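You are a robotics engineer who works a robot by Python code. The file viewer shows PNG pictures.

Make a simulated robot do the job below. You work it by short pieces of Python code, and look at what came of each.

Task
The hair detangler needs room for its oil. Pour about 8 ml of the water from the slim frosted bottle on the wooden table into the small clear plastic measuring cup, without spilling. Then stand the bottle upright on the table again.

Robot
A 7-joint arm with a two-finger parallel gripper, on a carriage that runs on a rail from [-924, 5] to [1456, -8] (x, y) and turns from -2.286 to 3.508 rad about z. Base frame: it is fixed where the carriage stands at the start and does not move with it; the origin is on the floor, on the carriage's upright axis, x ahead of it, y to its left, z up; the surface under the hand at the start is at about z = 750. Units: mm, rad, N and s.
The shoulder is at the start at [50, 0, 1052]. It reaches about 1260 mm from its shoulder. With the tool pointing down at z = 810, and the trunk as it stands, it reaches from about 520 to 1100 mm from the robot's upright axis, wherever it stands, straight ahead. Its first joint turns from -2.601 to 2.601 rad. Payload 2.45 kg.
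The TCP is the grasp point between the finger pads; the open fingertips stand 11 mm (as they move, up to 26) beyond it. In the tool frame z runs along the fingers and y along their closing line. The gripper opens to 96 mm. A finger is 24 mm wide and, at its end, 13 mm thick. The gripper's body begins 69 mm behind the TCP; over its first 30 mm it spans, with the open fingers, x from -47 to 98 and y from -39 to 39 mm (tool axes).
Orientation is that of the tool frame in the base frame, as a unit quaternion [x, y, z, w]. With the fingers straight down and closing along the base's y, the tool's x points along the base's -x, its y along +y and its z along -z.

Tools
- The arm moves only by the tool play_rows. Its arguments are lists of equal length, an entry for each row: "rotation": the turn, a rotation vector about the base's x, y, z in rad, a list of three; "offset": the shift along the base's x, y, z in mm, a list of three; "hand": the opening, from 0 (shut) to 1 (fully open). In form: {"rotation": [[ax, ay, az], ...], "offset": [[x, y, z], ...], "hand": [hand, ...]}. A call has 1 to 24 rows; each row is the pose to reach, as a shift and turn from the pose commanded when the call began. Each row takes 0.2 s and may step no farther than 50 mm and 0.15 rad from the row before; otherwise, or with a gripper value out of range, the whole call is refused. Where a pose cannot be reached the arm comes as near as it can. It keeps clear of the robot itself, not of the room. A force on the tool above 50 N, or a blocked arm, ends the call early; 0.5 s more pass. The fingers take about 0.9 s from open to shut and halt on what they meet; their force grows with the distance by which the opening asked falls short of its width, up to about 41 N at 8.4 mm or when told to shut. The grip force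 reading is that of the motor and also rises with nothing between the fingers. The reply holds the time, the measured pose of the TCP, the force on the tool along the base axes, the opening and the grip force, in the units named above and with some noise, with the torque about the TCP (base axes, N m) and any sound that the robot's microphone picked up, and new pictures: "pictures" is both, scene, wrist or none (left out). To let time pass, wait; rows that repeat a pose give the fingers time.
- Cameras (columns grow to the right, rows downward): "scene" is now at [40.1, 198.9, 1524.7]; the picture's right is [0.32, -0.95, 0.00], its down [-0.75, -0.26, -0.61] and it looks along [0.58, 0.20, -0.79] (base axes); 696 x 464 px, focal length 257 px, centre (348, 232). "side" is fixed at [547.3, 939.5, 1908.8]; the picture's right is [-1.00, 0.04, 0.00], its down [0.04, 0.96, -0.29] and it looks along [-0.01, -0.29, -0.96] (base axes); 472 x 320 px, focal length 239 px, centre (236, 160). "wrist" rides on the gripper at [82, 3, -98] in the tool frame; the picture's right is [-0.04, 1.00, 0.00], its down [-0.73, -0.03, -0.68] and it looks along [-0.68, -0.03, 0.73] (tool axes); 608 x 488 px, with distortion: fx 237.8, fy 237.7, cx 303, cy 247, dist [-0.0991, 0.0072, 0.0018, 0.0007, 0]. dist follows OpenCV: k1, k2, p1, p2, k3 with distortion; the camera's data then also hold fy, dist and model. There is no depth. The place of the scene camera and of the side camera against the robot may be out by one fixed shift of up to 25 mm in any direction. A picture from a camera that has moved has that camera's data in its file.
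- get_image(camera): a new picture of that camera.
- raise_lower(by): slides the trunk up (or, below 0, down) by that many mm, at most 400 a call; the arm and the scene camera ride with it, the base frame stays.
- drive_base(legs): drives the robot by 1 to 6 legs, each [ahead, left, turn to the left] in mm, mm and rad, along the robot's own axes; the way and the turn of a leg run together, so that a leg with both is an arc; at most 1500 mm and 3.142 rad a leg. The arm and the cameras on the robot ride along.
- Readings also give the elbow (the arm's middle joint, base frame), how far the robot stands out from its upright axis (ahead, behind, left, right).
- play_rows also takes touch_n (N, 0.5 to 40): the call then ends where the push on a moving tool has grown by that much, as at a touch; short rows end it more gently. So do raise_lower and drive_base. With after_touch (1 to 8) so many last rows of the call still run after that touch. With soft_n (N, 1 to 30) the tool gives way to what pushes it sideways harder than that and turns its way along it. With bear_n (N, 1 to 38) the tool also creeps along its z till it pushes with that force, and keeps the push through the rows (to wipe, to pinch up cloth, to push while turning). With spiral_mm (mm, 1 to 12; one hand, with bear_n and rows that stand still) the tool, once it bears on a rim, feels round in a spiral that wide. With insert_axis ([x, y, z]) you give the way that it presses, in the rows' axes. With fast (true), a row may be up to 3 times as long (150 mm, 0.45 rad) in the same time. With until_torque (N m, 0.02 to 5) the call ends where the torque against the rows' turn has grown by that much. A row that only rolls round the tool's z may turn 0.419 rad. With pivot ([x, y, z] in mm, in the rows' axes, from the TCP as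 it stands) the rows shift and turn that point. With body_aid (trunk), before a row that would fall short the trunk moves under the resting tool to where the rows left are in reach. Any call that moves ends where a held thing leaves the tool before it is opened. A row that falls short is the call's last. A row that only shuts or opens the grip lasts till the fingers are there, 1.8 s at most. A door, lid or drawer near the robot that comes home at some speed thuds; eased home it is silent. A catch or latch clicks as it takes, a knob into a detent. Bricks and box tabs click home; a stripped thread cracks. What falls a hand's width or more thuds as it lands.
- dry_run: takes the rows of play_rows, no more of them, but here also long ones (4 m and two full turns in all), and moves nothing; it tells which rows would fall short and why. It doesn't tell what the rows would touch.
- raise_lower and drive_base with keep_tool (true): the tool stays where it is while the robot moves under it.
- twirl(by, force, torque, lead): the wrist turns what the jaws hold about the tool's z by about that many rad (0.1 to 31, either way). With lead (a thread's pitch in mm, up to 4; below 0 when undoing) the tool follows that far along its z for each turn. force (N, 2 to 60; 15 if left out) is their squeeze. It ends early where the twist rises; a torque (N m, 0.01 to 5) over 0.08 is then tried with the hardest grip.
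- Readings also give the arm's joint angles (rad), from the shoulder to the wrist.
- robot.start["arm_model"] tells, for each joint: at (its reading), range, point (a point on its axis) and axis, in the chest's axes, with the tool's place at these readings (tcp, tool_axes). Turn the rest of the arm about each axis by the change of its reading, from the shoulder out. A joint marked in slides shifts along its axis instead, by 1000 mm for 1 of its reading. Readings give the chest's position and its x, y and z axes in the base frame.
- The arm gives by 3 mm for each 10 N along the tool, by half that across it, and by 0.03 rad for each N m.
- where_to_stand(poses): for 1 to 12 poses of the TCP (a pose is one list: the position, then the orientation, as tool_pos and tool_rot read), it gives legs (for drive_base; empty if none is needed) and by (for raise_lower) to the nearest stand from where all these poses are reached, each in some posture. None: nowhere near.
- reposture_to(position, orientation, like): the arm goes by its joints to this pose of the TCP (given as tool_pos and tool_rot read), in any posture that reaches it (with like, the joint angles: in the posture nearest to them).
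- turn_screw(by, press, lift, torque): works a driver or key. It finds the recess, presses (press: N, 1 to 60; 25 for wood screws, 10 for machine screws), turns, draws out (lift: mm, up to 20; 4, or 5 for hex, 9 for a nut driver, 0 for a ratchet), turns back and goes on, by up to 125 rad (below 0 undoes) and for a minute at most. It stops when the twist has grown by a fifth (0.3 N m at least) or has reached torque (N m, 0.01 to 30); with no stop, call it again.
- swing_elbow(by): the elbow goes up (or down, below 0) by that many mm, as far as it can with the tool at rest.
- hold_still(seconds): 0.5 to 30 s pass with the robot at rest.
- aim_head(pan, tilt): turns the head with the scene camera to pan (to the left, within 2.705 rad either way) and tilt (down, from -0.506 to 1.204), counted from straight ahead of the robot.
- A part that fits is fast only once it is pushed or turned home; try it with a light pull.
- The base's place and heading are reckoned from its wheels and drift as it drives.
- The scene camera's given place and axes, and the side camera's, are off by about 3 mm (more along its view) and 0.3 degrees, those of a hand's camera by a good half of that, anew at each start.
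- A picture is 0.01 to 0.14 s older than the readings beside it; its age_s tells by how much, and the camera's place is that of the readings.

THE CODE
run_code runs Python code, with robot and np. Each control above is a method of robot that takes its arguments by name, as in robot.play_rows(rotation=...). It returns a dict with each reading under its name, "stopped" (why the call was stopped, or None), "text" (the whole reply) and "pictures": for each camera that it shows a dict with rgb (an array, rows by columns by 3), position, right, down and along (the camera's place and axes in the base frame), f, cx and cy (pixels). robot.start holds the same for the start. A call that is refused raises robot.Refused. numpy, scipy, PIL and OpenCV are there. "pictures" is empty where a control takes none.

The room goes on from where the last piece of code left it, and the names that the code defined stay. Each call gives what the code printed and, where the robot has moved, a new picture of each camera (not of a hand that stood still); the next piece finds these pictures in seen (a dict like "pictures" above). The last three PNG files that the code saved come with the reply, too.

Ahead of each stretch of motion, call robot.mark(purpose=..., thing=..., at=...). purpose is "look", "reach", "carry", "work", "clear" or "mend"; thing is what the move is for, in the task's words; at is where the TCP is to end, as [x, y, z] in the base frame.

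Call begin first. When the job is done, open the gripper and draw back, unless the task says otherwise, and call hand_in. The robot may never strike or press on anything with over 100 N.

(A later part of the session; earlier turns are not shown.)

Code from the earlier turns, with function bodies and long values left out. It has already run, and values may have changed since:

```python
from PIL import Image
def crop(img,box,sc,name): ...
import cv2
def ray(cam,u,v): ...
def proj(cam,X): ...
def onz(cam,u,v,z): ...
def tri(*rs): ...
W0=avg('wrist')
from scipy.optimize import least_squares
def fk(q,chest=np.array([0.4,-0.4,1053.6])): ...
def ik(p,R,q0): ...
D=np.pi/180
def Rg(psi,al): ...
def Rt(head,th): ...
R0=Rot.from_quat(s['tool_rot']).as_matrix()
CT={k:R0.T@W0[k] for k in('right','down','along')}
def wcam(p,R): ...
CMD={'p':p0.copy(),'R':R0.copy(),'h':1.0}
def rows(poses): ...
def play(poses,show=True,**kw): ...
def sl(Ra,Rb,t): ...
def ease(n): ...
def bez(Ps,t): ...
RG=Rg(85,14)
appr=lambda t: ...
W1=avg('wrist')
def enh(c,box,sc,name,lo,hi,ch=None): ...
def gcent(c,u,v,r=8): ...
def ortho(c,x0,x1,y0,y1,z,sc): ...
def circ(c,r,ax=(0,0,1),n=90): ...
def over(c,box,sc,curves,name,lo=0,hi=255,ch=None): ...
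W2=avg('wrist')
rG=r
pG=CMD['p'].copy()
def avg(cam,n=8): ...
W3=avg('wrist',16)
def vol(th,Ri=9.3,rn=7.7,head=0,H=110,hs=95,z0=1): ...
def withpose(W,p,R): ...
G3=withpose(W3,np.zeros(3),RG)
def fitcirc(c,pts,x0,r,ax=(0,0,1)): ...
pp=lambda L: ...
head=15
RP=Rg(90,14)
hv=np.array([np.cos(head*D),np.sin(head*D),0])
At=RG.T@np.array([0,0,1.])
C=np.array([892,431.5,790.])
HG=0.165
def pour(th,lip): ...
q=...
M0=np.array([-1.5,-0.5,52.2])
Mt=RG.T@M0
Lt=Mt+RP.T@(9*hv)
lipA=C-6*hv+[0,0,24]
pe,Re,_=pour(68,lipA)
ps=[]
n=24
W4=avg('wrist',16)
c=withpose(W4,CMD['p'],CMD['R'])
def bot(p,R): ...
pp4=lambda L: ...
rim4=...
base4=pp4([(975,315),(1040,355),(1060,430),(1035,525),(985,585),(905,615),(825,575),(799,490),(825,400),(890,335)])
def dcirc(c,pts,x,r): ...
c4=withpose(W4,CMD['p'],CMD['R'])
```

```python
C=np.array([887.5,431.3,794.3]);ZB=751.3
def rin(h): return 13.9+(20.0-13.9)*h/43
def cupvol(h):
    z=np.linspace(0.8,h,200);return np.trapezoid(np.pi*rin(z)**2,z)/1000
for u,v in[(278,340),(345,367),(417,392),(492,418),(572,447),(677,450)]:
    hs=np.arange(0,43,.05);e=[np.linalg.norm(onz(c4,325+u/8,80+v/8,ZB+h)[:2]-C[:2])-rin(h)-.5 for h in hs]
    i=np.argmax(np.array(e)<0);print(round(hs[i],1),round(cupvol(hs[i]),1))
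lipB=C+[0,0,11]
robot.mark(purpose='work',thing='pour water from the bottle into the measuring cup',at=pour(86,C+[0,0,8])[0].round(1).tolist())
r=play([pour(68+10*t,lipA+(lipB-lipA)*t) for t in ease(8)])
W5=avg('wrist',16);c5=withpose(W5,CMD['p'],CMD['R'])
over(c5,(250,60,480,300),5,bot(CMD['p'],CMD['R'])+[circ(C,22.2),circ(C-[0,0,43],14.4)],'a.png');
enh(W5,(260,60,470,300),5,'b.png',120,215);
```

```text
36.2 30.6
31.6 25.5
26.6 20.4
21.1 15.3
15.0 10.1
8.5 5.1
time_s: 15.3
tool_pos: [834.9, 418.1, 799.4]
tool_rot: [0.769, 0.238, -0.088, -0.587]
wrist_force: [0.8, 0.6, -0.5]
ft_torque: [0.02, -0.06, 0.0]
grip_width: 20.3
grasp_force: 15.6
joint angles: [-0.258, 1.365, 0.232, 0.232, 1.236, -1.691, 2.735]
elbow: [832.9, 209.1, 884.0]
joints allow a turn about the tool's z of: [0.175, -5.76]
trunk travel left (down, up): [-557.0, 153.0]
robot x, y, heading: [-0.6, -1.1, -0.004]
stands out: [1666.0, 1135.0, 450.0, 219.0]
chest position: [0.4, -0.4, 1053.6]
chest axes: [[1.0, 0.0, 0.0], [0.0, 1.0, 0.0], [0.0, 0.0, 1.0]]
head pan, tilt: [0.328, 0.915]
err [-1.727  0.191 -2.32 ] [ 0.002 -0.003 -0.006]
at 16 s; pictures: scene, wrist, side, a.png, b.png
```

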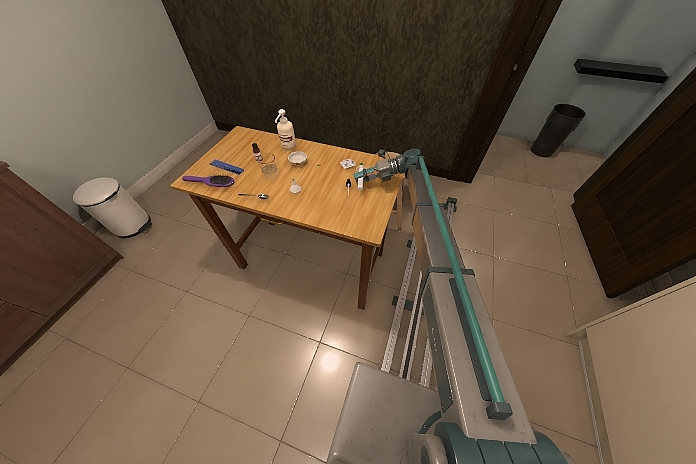

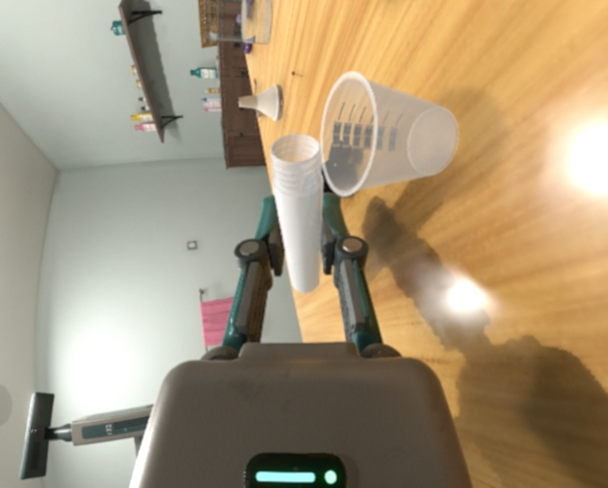

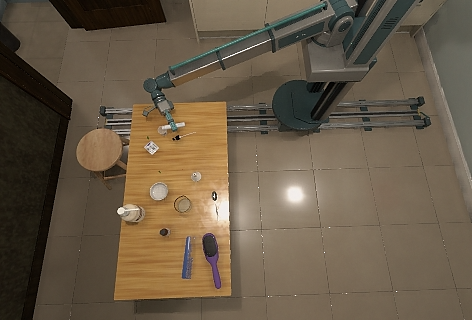

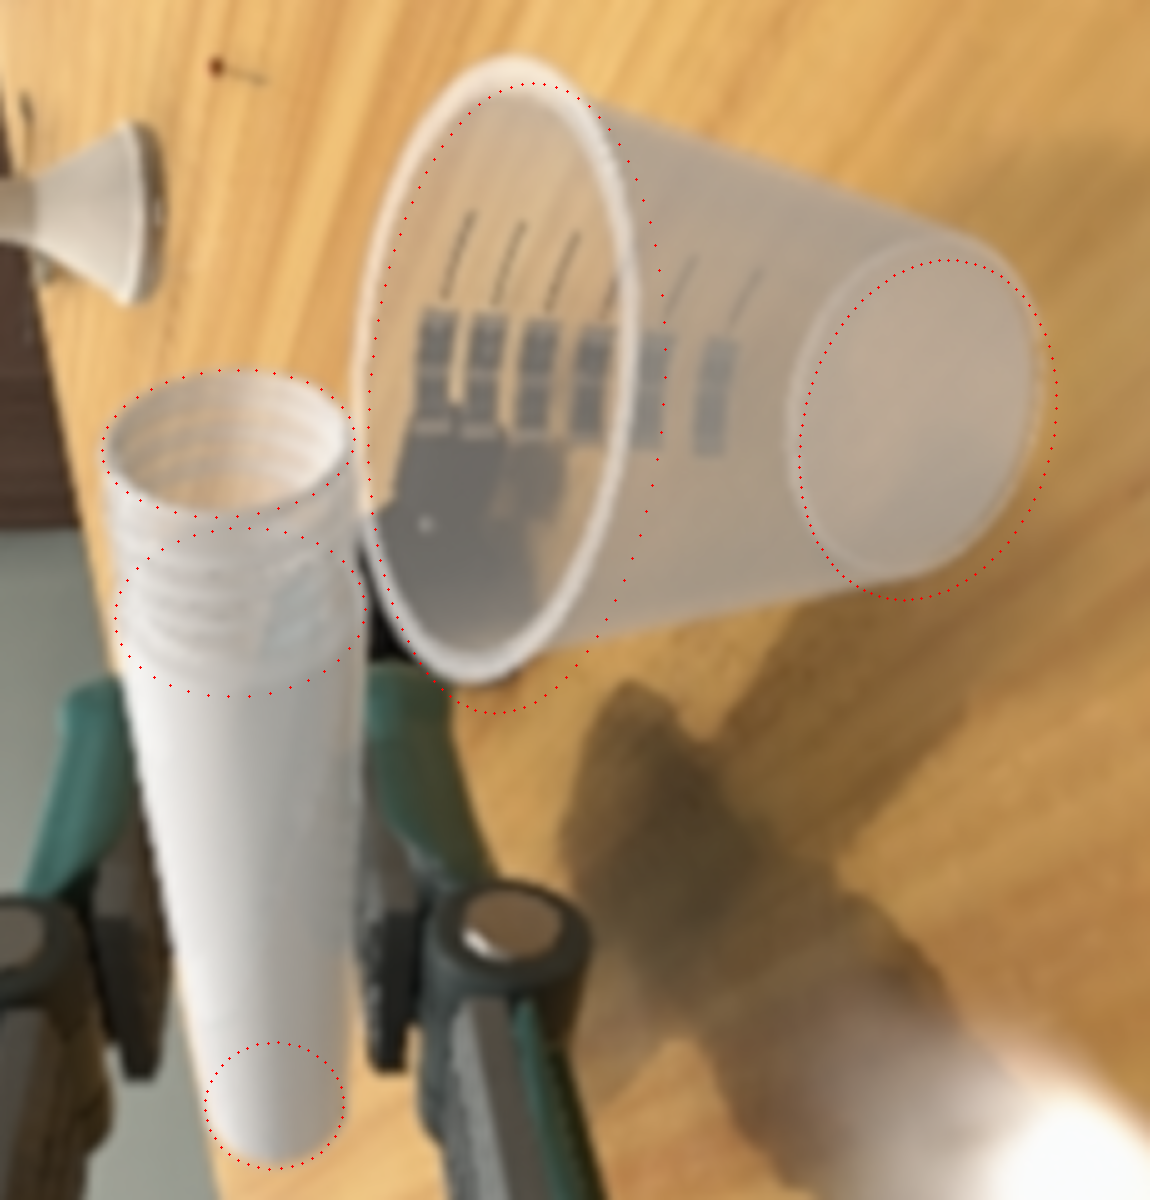

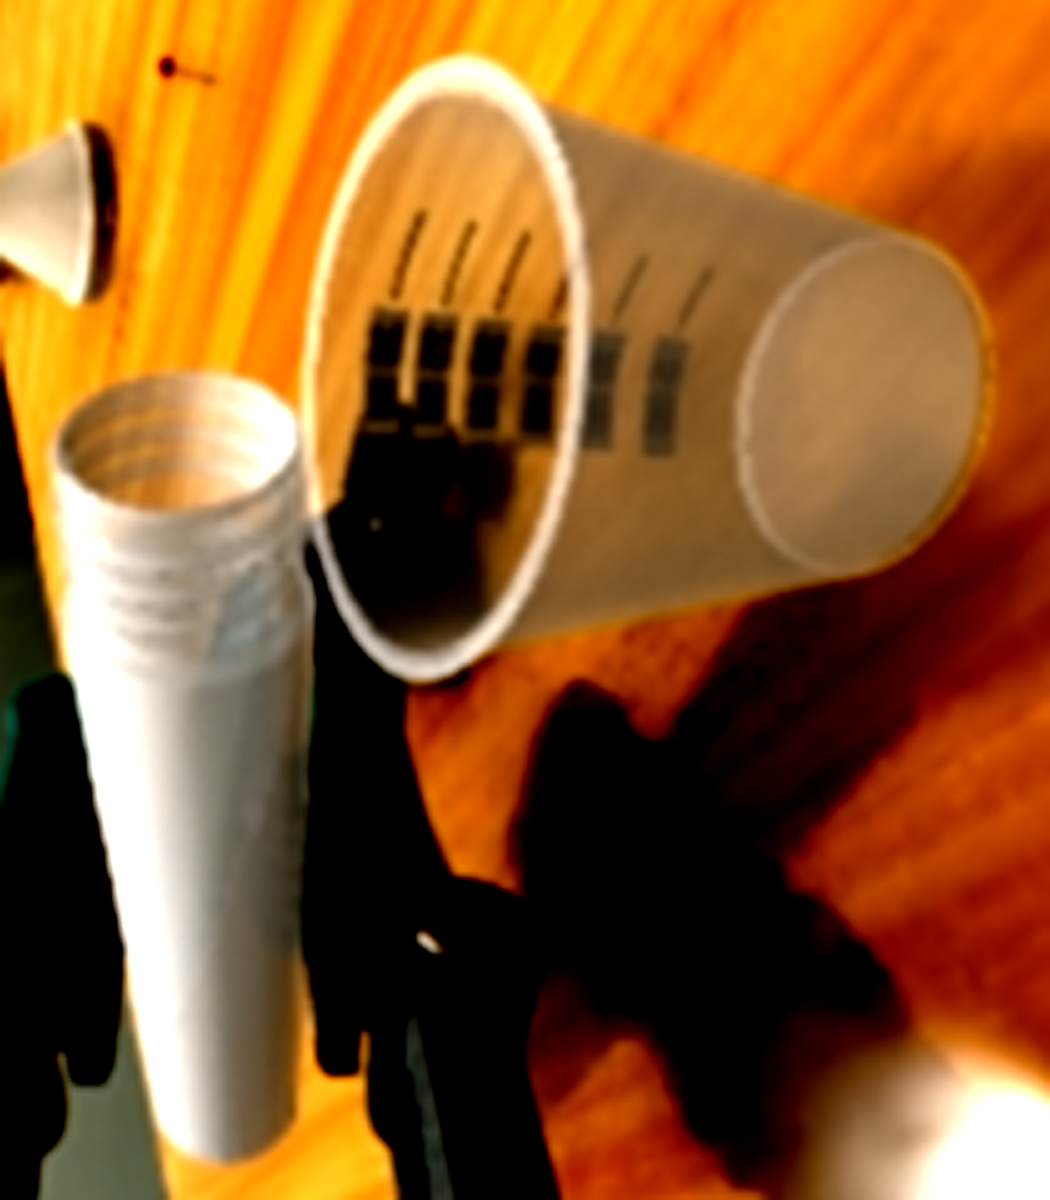

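```python
lipC=C+1.5*hv+[0,0,10]
r=play([pour(78+6*t,lipB+(lipC-lipB)*t) for t in ease(9)],pictures='wrist')
Wa=r['pictures']['wrist']
W6=avg('wrist',12)
crop(Wa['rgb'],(260,55,470,215),5,'a.png')
crop(W6['rgb'],(260,55,470,215),5,'b.png')
enh(W6,(260,55,470,215),5,'c.png',120,215);
```

```text
time_s: 17.7
tool_pos: [837.2, 418.1, 805.9]
tool_rot: [0.772, 0.207, -0.132, -0.587]
wrist_force: [-0.3, 0.5, -1.2]
ft_torque: [-0.02, -0.02, 0.02]
grip_width: 20.3
grasp_force: 15.2
joint angles: [-0.26, 1.37, 0.237, 0.237, 1.246, -1.724, 2.84]
elbow: [840.8, 208.9, 883.9]
joints allow a turn about the tool's z of: [0.175, -5.76]
trunk travel left (down, up): [-557.0, 153.0]
robot x, y, heading: [-0.6, -1.1, -0.004]
stands out: [1666.0, 1135.0, 452.0, 218.0]
chest position: [0.4, -0.4, 1053.6]
chest axes: [[1.0, 0.0, 0.0], [0.0, 1.0, 0.0], [0.0, 0.0, 1.0]]
head pan, tilt: [0.328, 0.915]
err [-0.793 -0.175 -0.339] [-0.001 -0.001 -0.003]
at 20 s; pictures: scene, wrist, side, a.png, b.png, c.png
```

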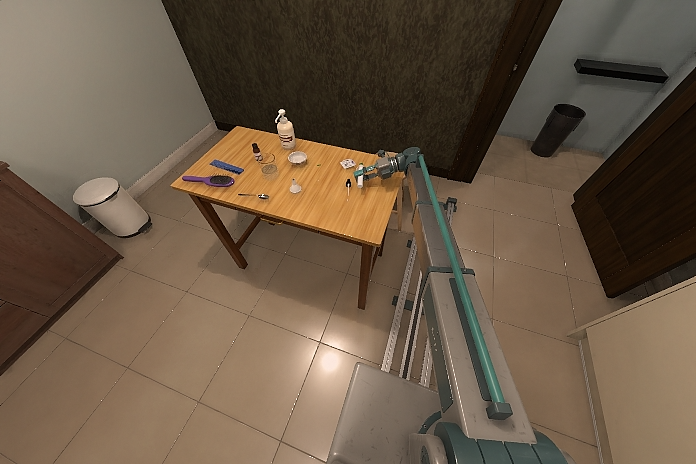

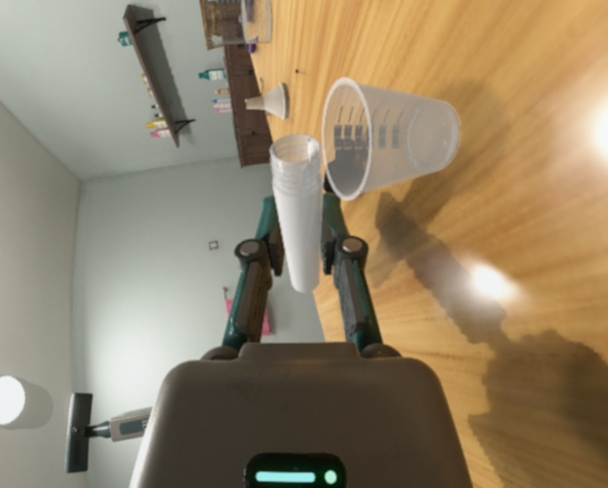

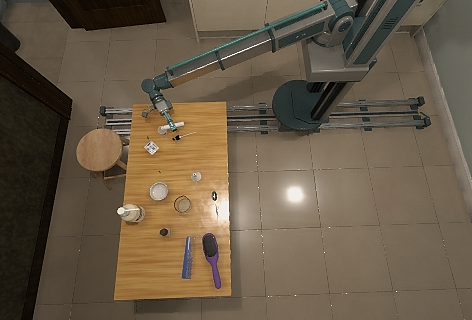

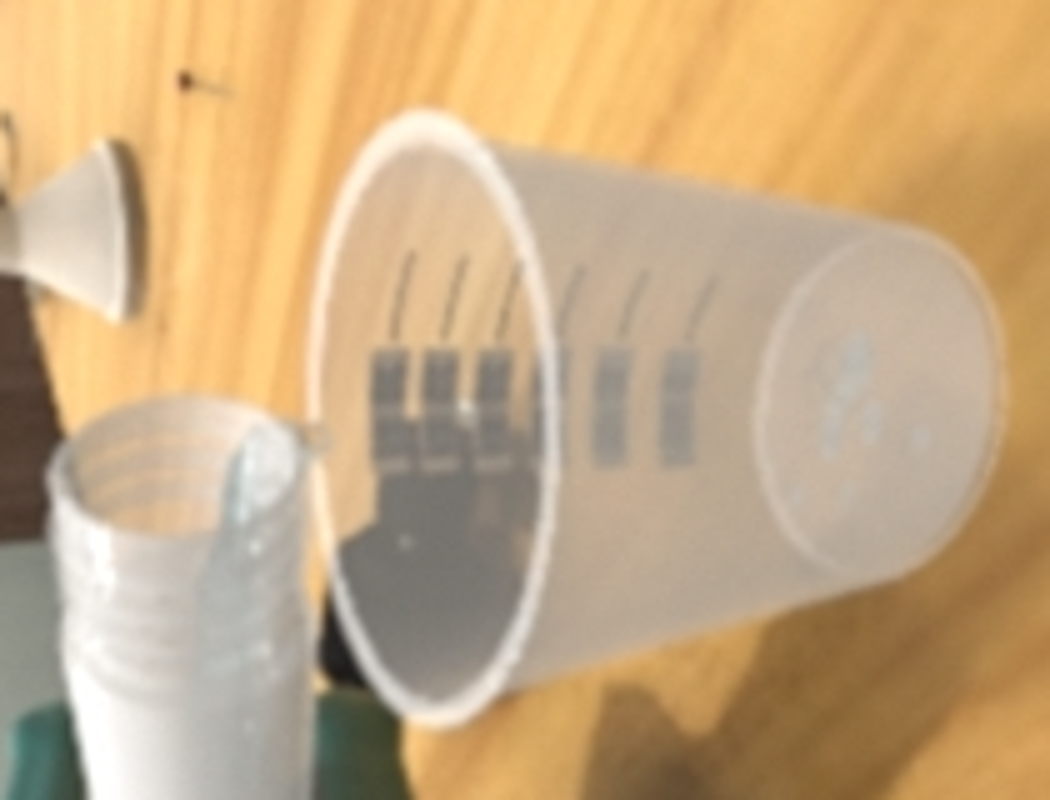

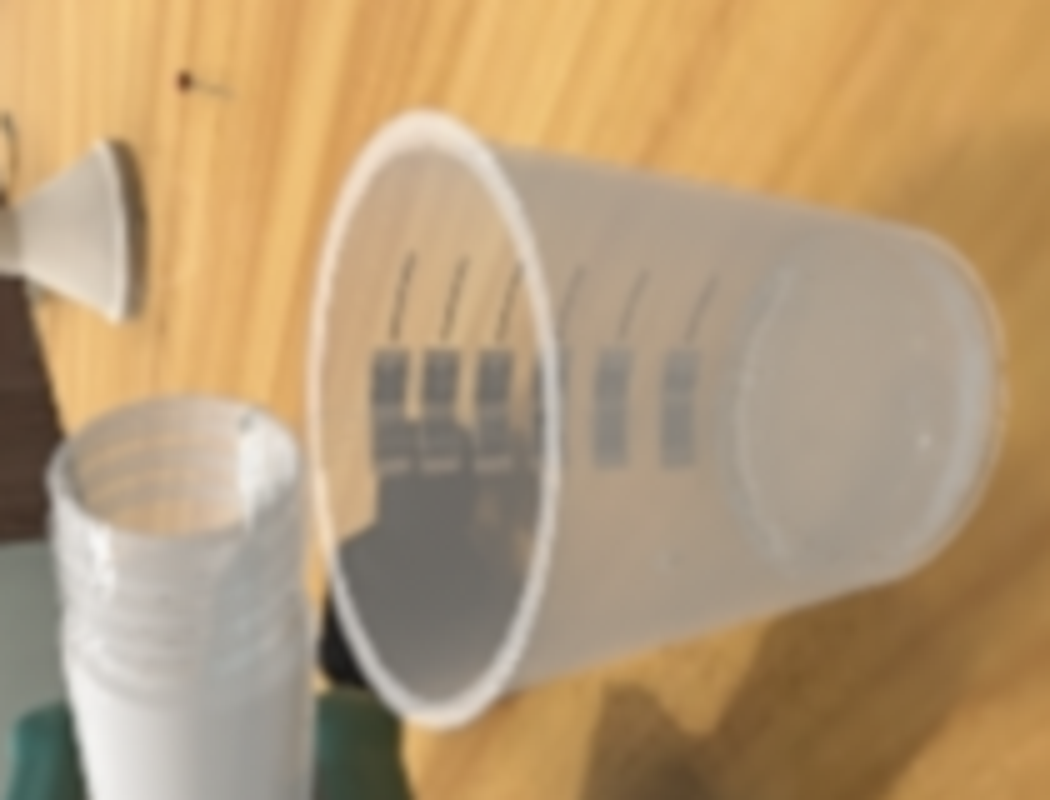

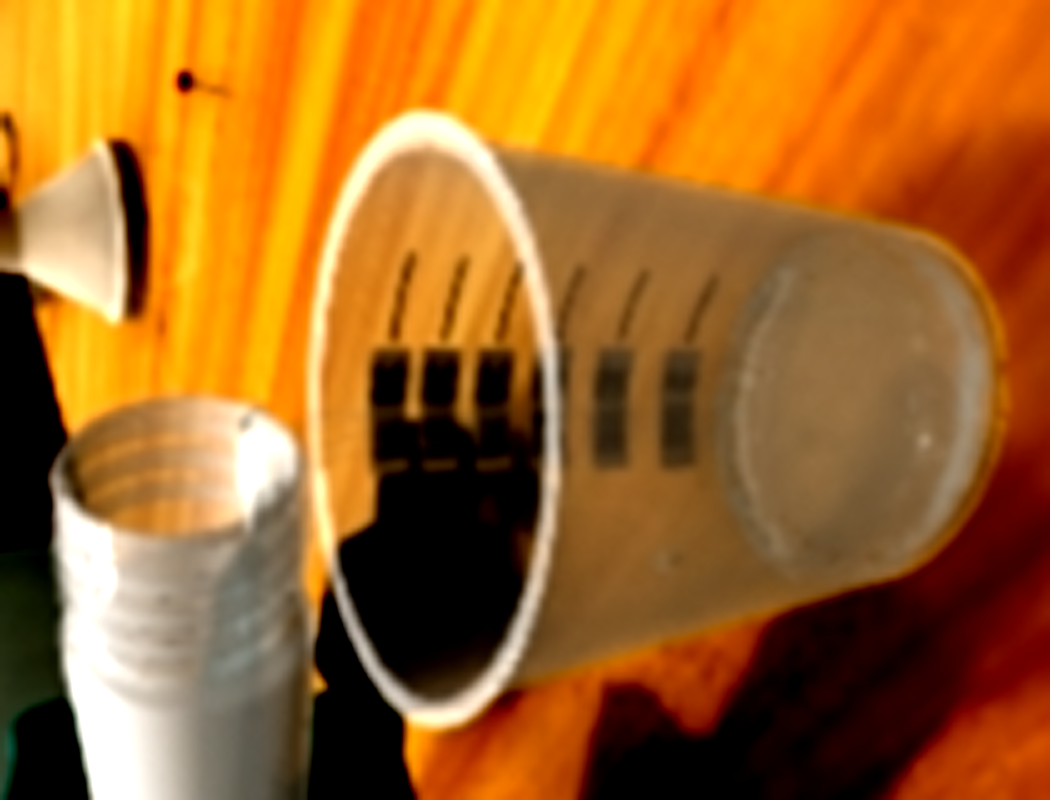

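```python
from scipy.optimize import minimize
from scipy.ndimage import map_coordinates
from scipy.spatial import ConvexHull
def fitcup(c,x0):
    f=c['flt'];g=cv2.GaussianBlur((f[...,2]).astype(np.float32),(0,0),0.7)
    def sil(x):
        out=[]
        for cen,rr,oth,ro in[(x,22.2,x-[0,0,43],14.4),(x-[0,0,43],14.4,x,20.5)]:
            uv=proj(c,circ(cen,rr,n=120));t=np.roll(uv,-1,0)-np.roll(uv,1,0);n=np.c_[t[:,1],-t[:,0]];n/=np.linalg.norm(n,axis=1)[:,None]
            n*=np.sign(((uv-uv.mean(0))*n).sum(1))[:,None];out.append((uv,n))
        return out
    (a,na),(b,nb)=sil(np.array(x0));d=b.mean(0)-a.mean(0);d/=np.linalg.norm(d);mb=nb@d>0.3
    def cost(x):
        (a,na),(b,nb)=sil(x);uv=np.r_[a,b[mb]];n=np.r_[na,nb[mb]]
        s_=lambda q:map_coordinates(g,[q[:,1]-.5,q[:,0]-.5],order=1)
        return -(s_(uv-n)-s_(uv+n)).mean()
    best=min((np.array(x0)+[i,j,k] for i in range(-4,5) for j in range(-4,5) for k in np.arange(-3,3.1,.5)),key=cost)
    return minimize(cost,best,method='Nelder-Mead',options=dict(initial_simplex=best+np.r_[np.zeros((1,3)),np.eye(3)*.5],xatol=.02)).x
HS=np.arange(1,40,.05);VS=np.array([cupvol(h) for h in HS])/1.015
def lev(Cc,v,n=50):
    h=np.interp(v,VS,HS);return circ(Cc-[0,0,43-h],rin(h),n=n)
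def showlev(W,vs,name='a.png',lo=145,hi=195):
    c=withpose(W,CMD['p'],CMD['R']);Cc=fitcup(c,C);print('cup',Cc,'lip rel',CMD['p']+CMD['R']@Lt-Cc)
    uv=proj(c,np.r_[circ(Cc,22.2),circ(Cc-[0,0,43],14.4)]);box=tuple(int(v) for v in np.r_[uv.min(0)-6,uv.max(0)+6])
    a=over(c,box,8,[circ(Cc,22.2),circ(Cc-[0,0,43],14.4,n=24)]+[lev(Cc,v) for v in vs],name,lo,hi,[1,0,0])
    enh(c,box,8,'b.png',np.array([145,130,110]),[200,185,175]);return c,Cc,box
W7=avg('wrist',16)
c7,C7,box=showlev(W7,[3,5,10])
```

```text
cup [887.525 432.045 795.276] lip rel [ 1.423 -0.357  9.024]
at 20 s; pictures: a.png, b.png
```

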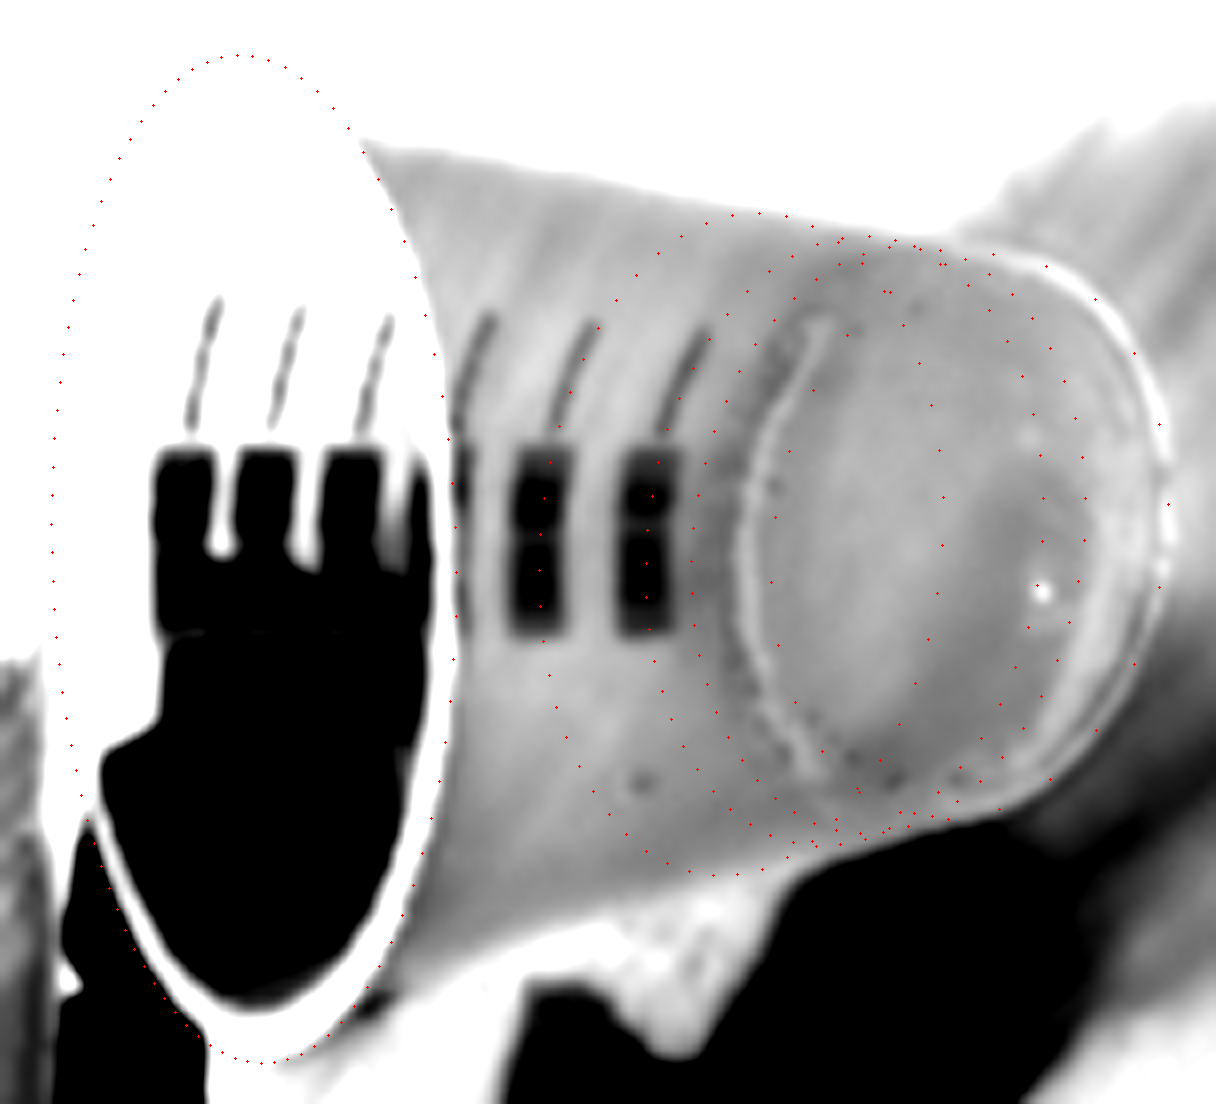

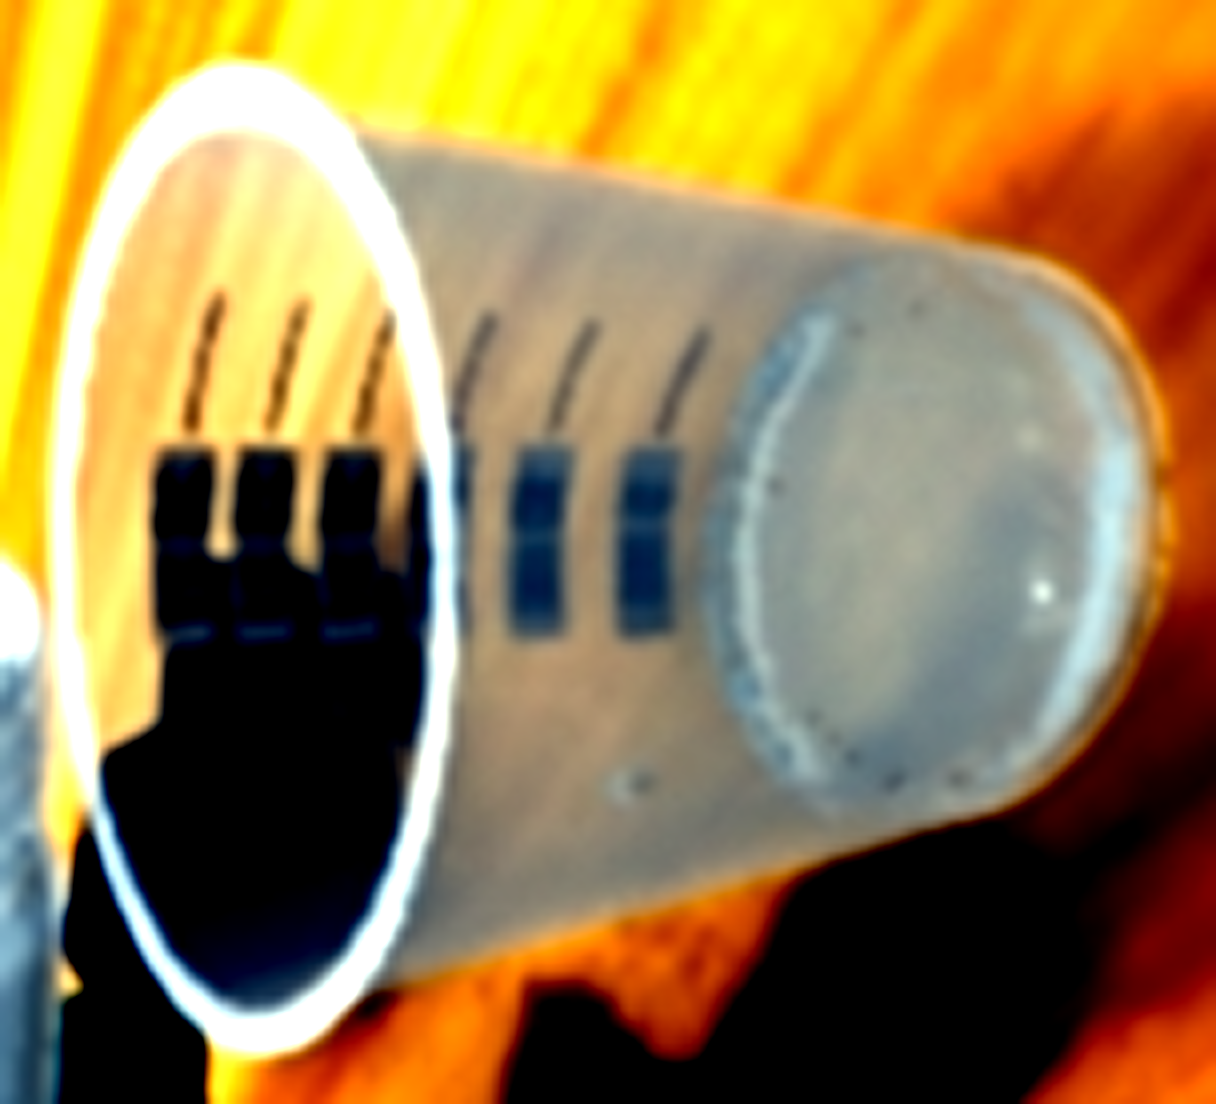

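```python
import time
r=play([pour(84+2*t,lipC) for t in ease(6)],pictures='wrist')
Wa=r['pictures']['wrist'];seq=[Wa['rgb']]
for i in range(5):
    time.sleep(0.25);seq.append(robot.get_image(camera='wrist')['pictures']['wrist']['rgb'])
time.sleep(1.0)
def sheet(seq,name):
    t=[cv2.resize(x[70:205,290:470],None,fx=3,fy=3,interpolation=cv2.INTER_CUBIC) for x in seq]
    Image.fromarray(np.vstack([np.hstack(t[i:i+2]) for i in range(0,6,2)])).save(name)
sheet(seq,'c.png')
W8=avg('wrist',16)
c8,C8,box=showlev(W8,[6,8])
```

```text
time_s: 21.4
tool_pos: [838.3, 419.0, 806.9]
tool_rot: [0.773, 0.196, -0.145, -0.586]
wrist_force: [0.1, 0.6, -0.4]
ft_torque: [-0.03, 0.02, -0.03]
grip_width: 20.3
grasp_force: 15.8
joint angles: [-0.26, 1.37, 0.237, 0.237, 1.251, -1.737, 2.876]
elbow: [841.8, 208.2, 884.8]
joints allow a turn about the tool's z of: [0.0, -5.76]
trunk travel left (down, up): [-557.0, 153.0]
robot x, y, heading: [-0.6, -1.1, -0.004]
stands out: [1666.0, 1135.0, 452.0, 218.0]
chest position: [0.4, -0.4, 1053.6]
chest axes: [[1.0, 0.0, 0.0], [0.0, 1.0, 0.0], [0.0, 0.0, 1.0]]
head pan, tilt: [0.328, 0.915]
err [ 0.211  0.699 -1.177] [-0.004 -0.002 -0.005]
cup [888.256 432.247 795.715] lip rel [ 0.693 -0.558  8.585]
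at 25 s; pictures: scene, wrist, side, c.png, a.png, b.png
```

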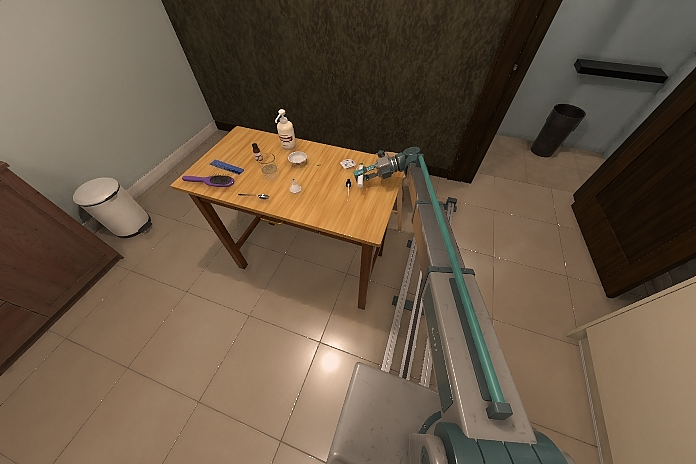

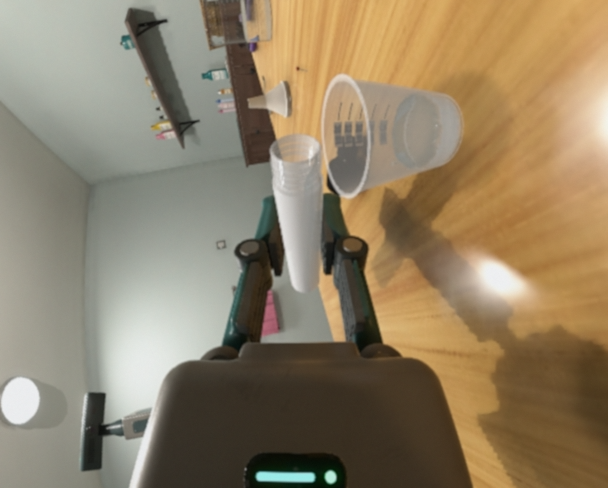

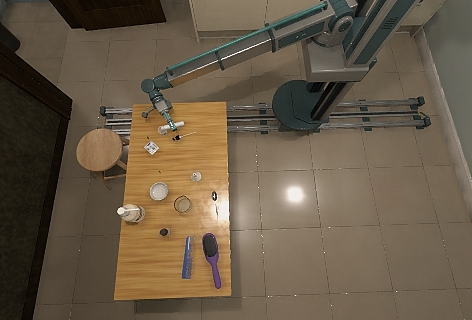

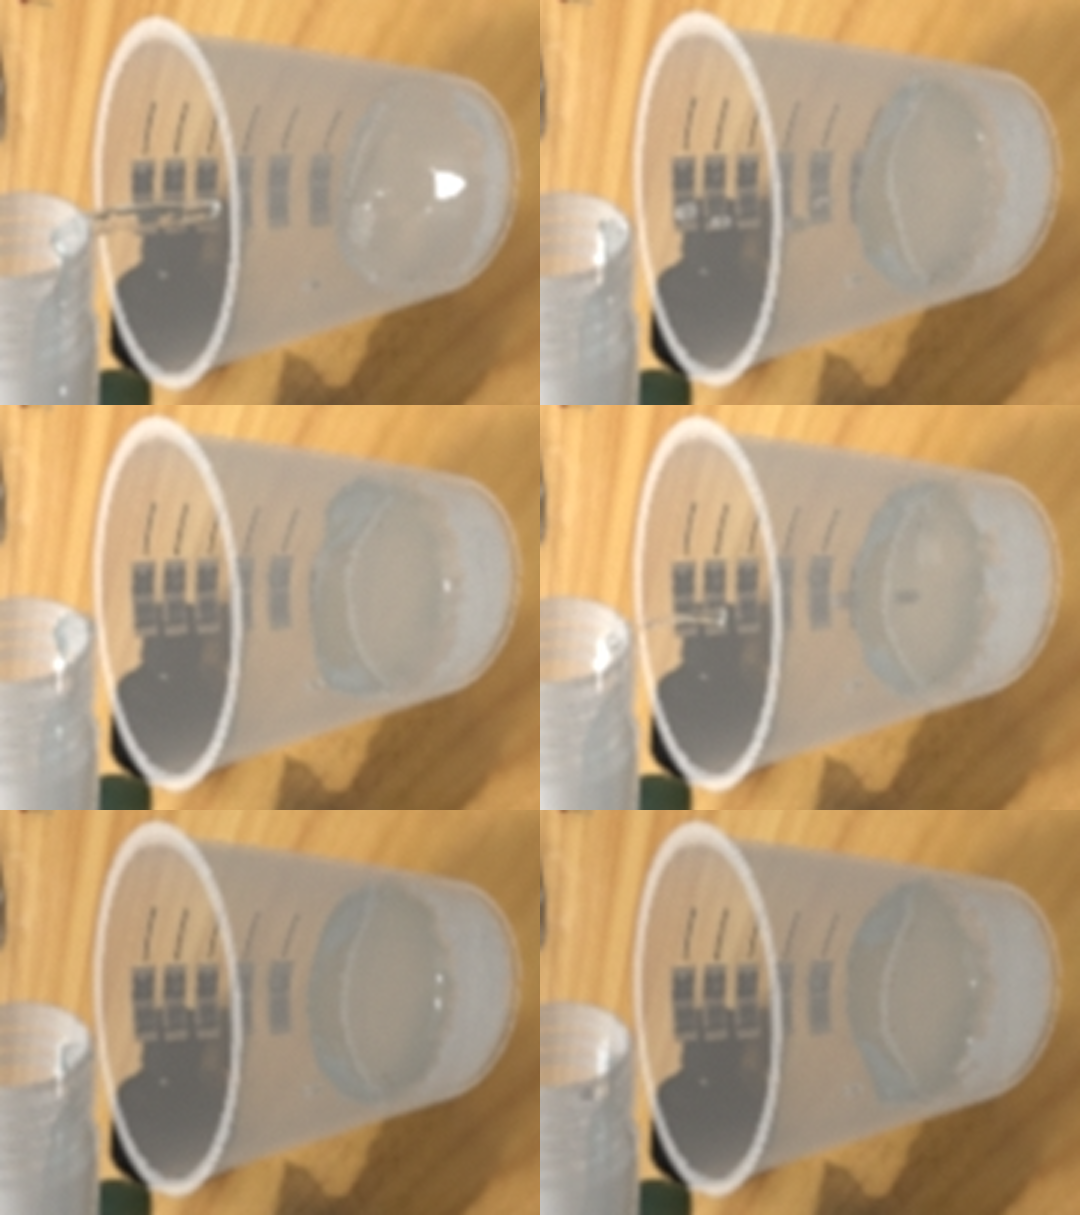

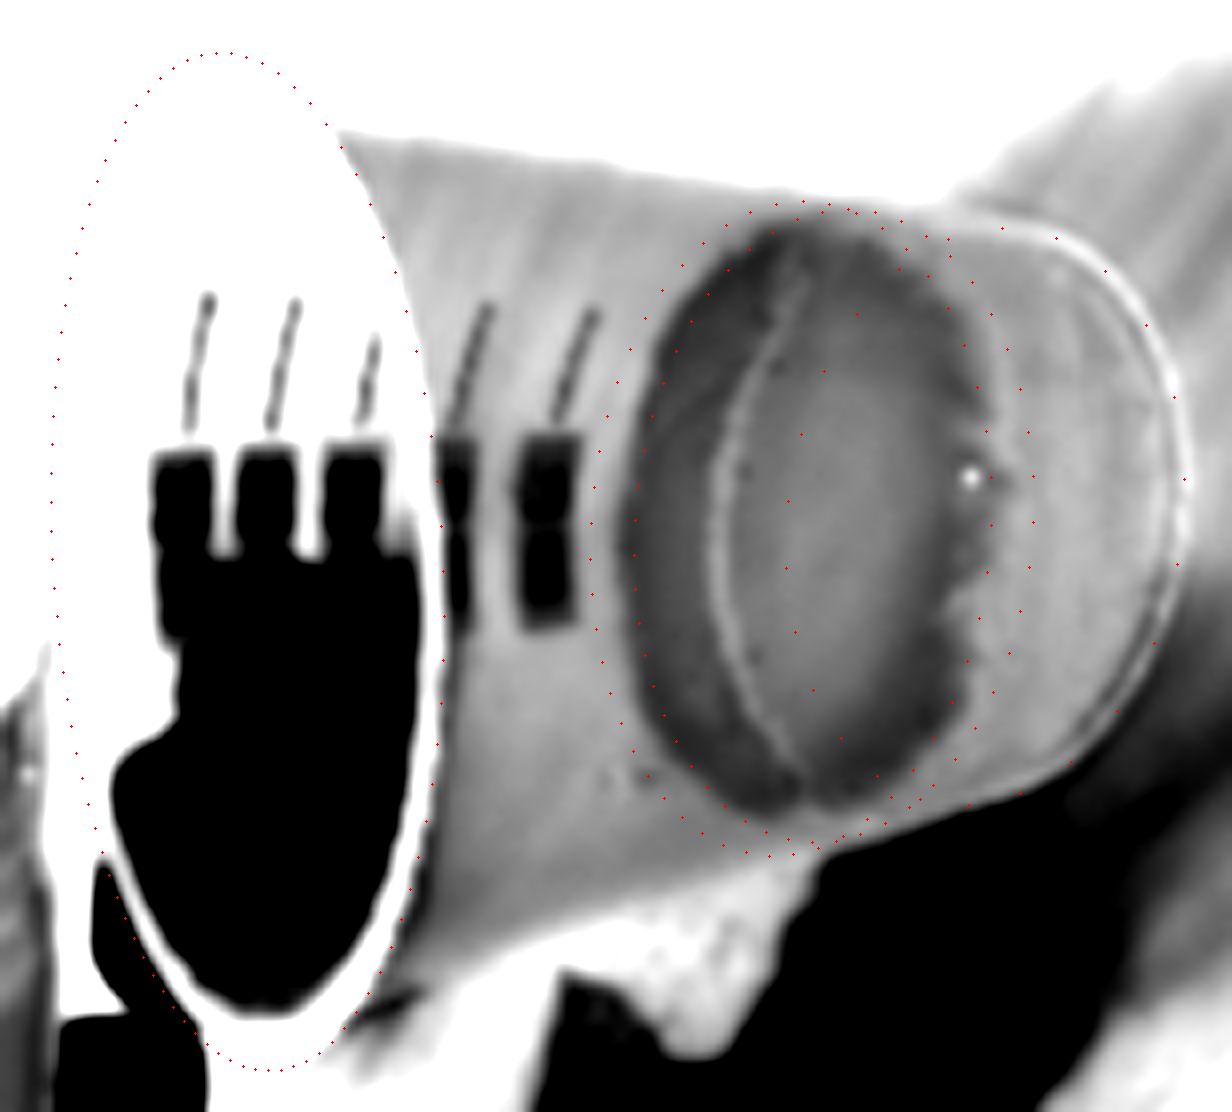

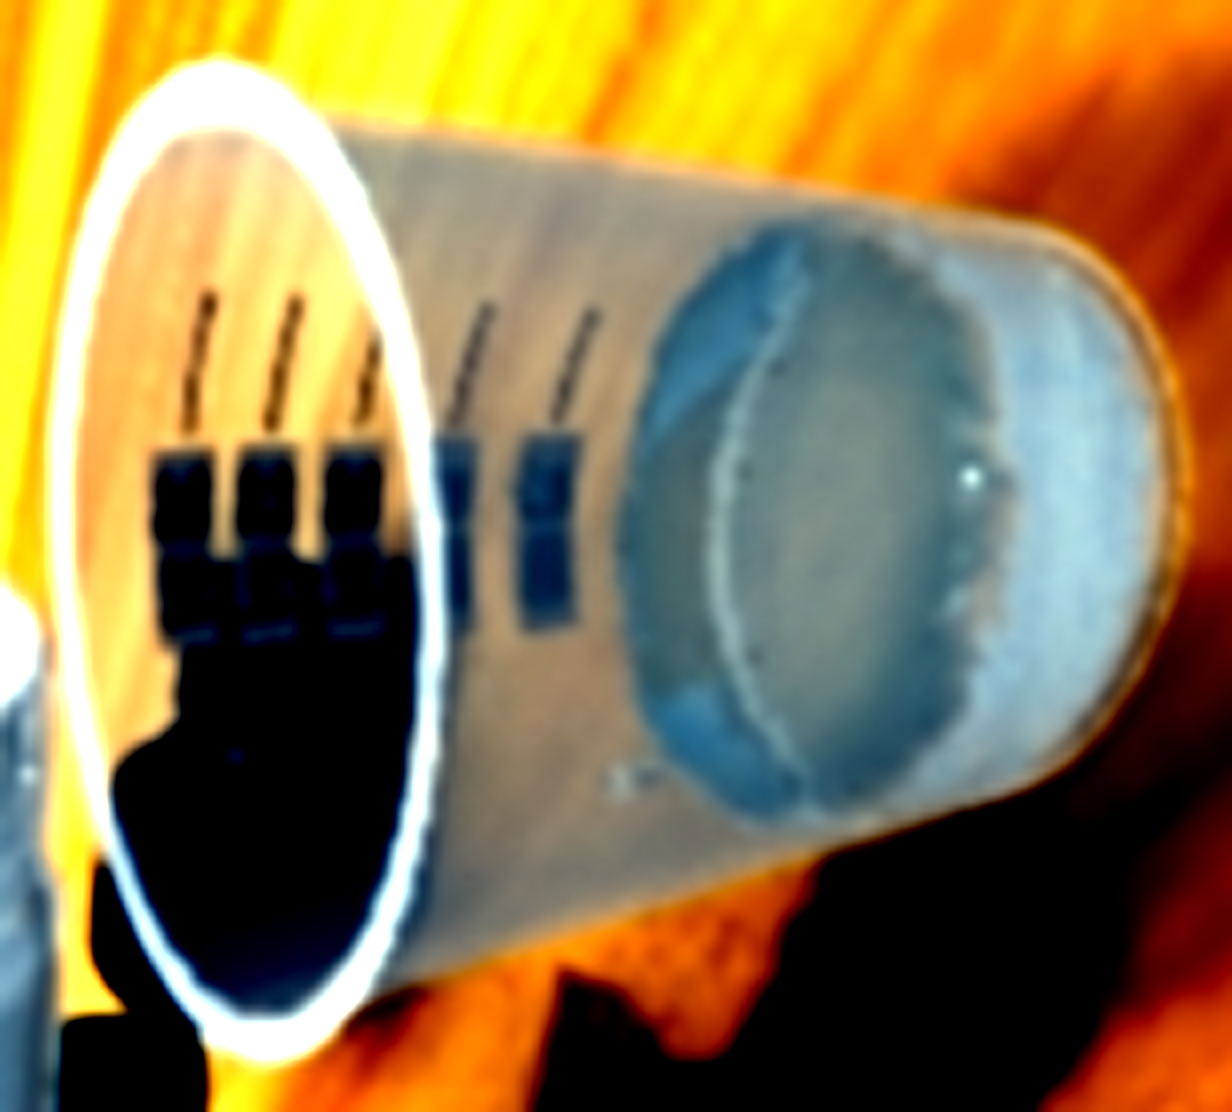

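```python
r=play([pour(86+0.5*t,lipC) for t in ease(3)],pictures='wrist')
seq=[r['pictures']['wrist']['rgb']]
for i in range(5):
    time.sleep(0.25);seq.append(robot.get_image(camera='wrist')['pictures']['wrist']['rgb'])
sheet(seq,'c.png')
W9=avg('wrist',16)
c9,C9,box=showlev(W9,[8])
```

```text
time_s: 25.9
tool_pos: [836.9, 419.8, 808.1]
tool_rot: [0.772, 0.194, -0.15, -0.587]
wrist_force: [-0.1, -0.1, -0.2]
ft_torque: [-0.02, 0.01, 0.0]
grip_width: 20.3
grasp_force: 16.1
joint angles: [-0.26, 1.37, 0.237, 0.237, 1.251, -1.738, 2.885]
elbow: [842.5, 213.9, 883.1]
joints allow a turn about the tool's z of: [0.0, -5.76]
trunk travel left (down, up): [-557.0, 153.0]
robot x, y, heading: [-0.6, -1.1, -0.004]
stands out: [1666.0, 1135.0, 452.0, 219.0]
chest position: [0.4, -0.4, 1053.6]
chest axes: [[1.0, 0.0, 0.0], [0.0, 1.0, 0.0], [0.0, 0.0, 1.0]]
head pan, tilt: [0.328, 0.915]
err [-1.223  1.49  -0.435] [-0.001  0.    -0.002]
cup [888.181 432.346 795.291] lip rel [ 0.768 -0.657  9.009]
at 27 s; pictures: scene, wrist, side, c.png, a.png, b.png
```

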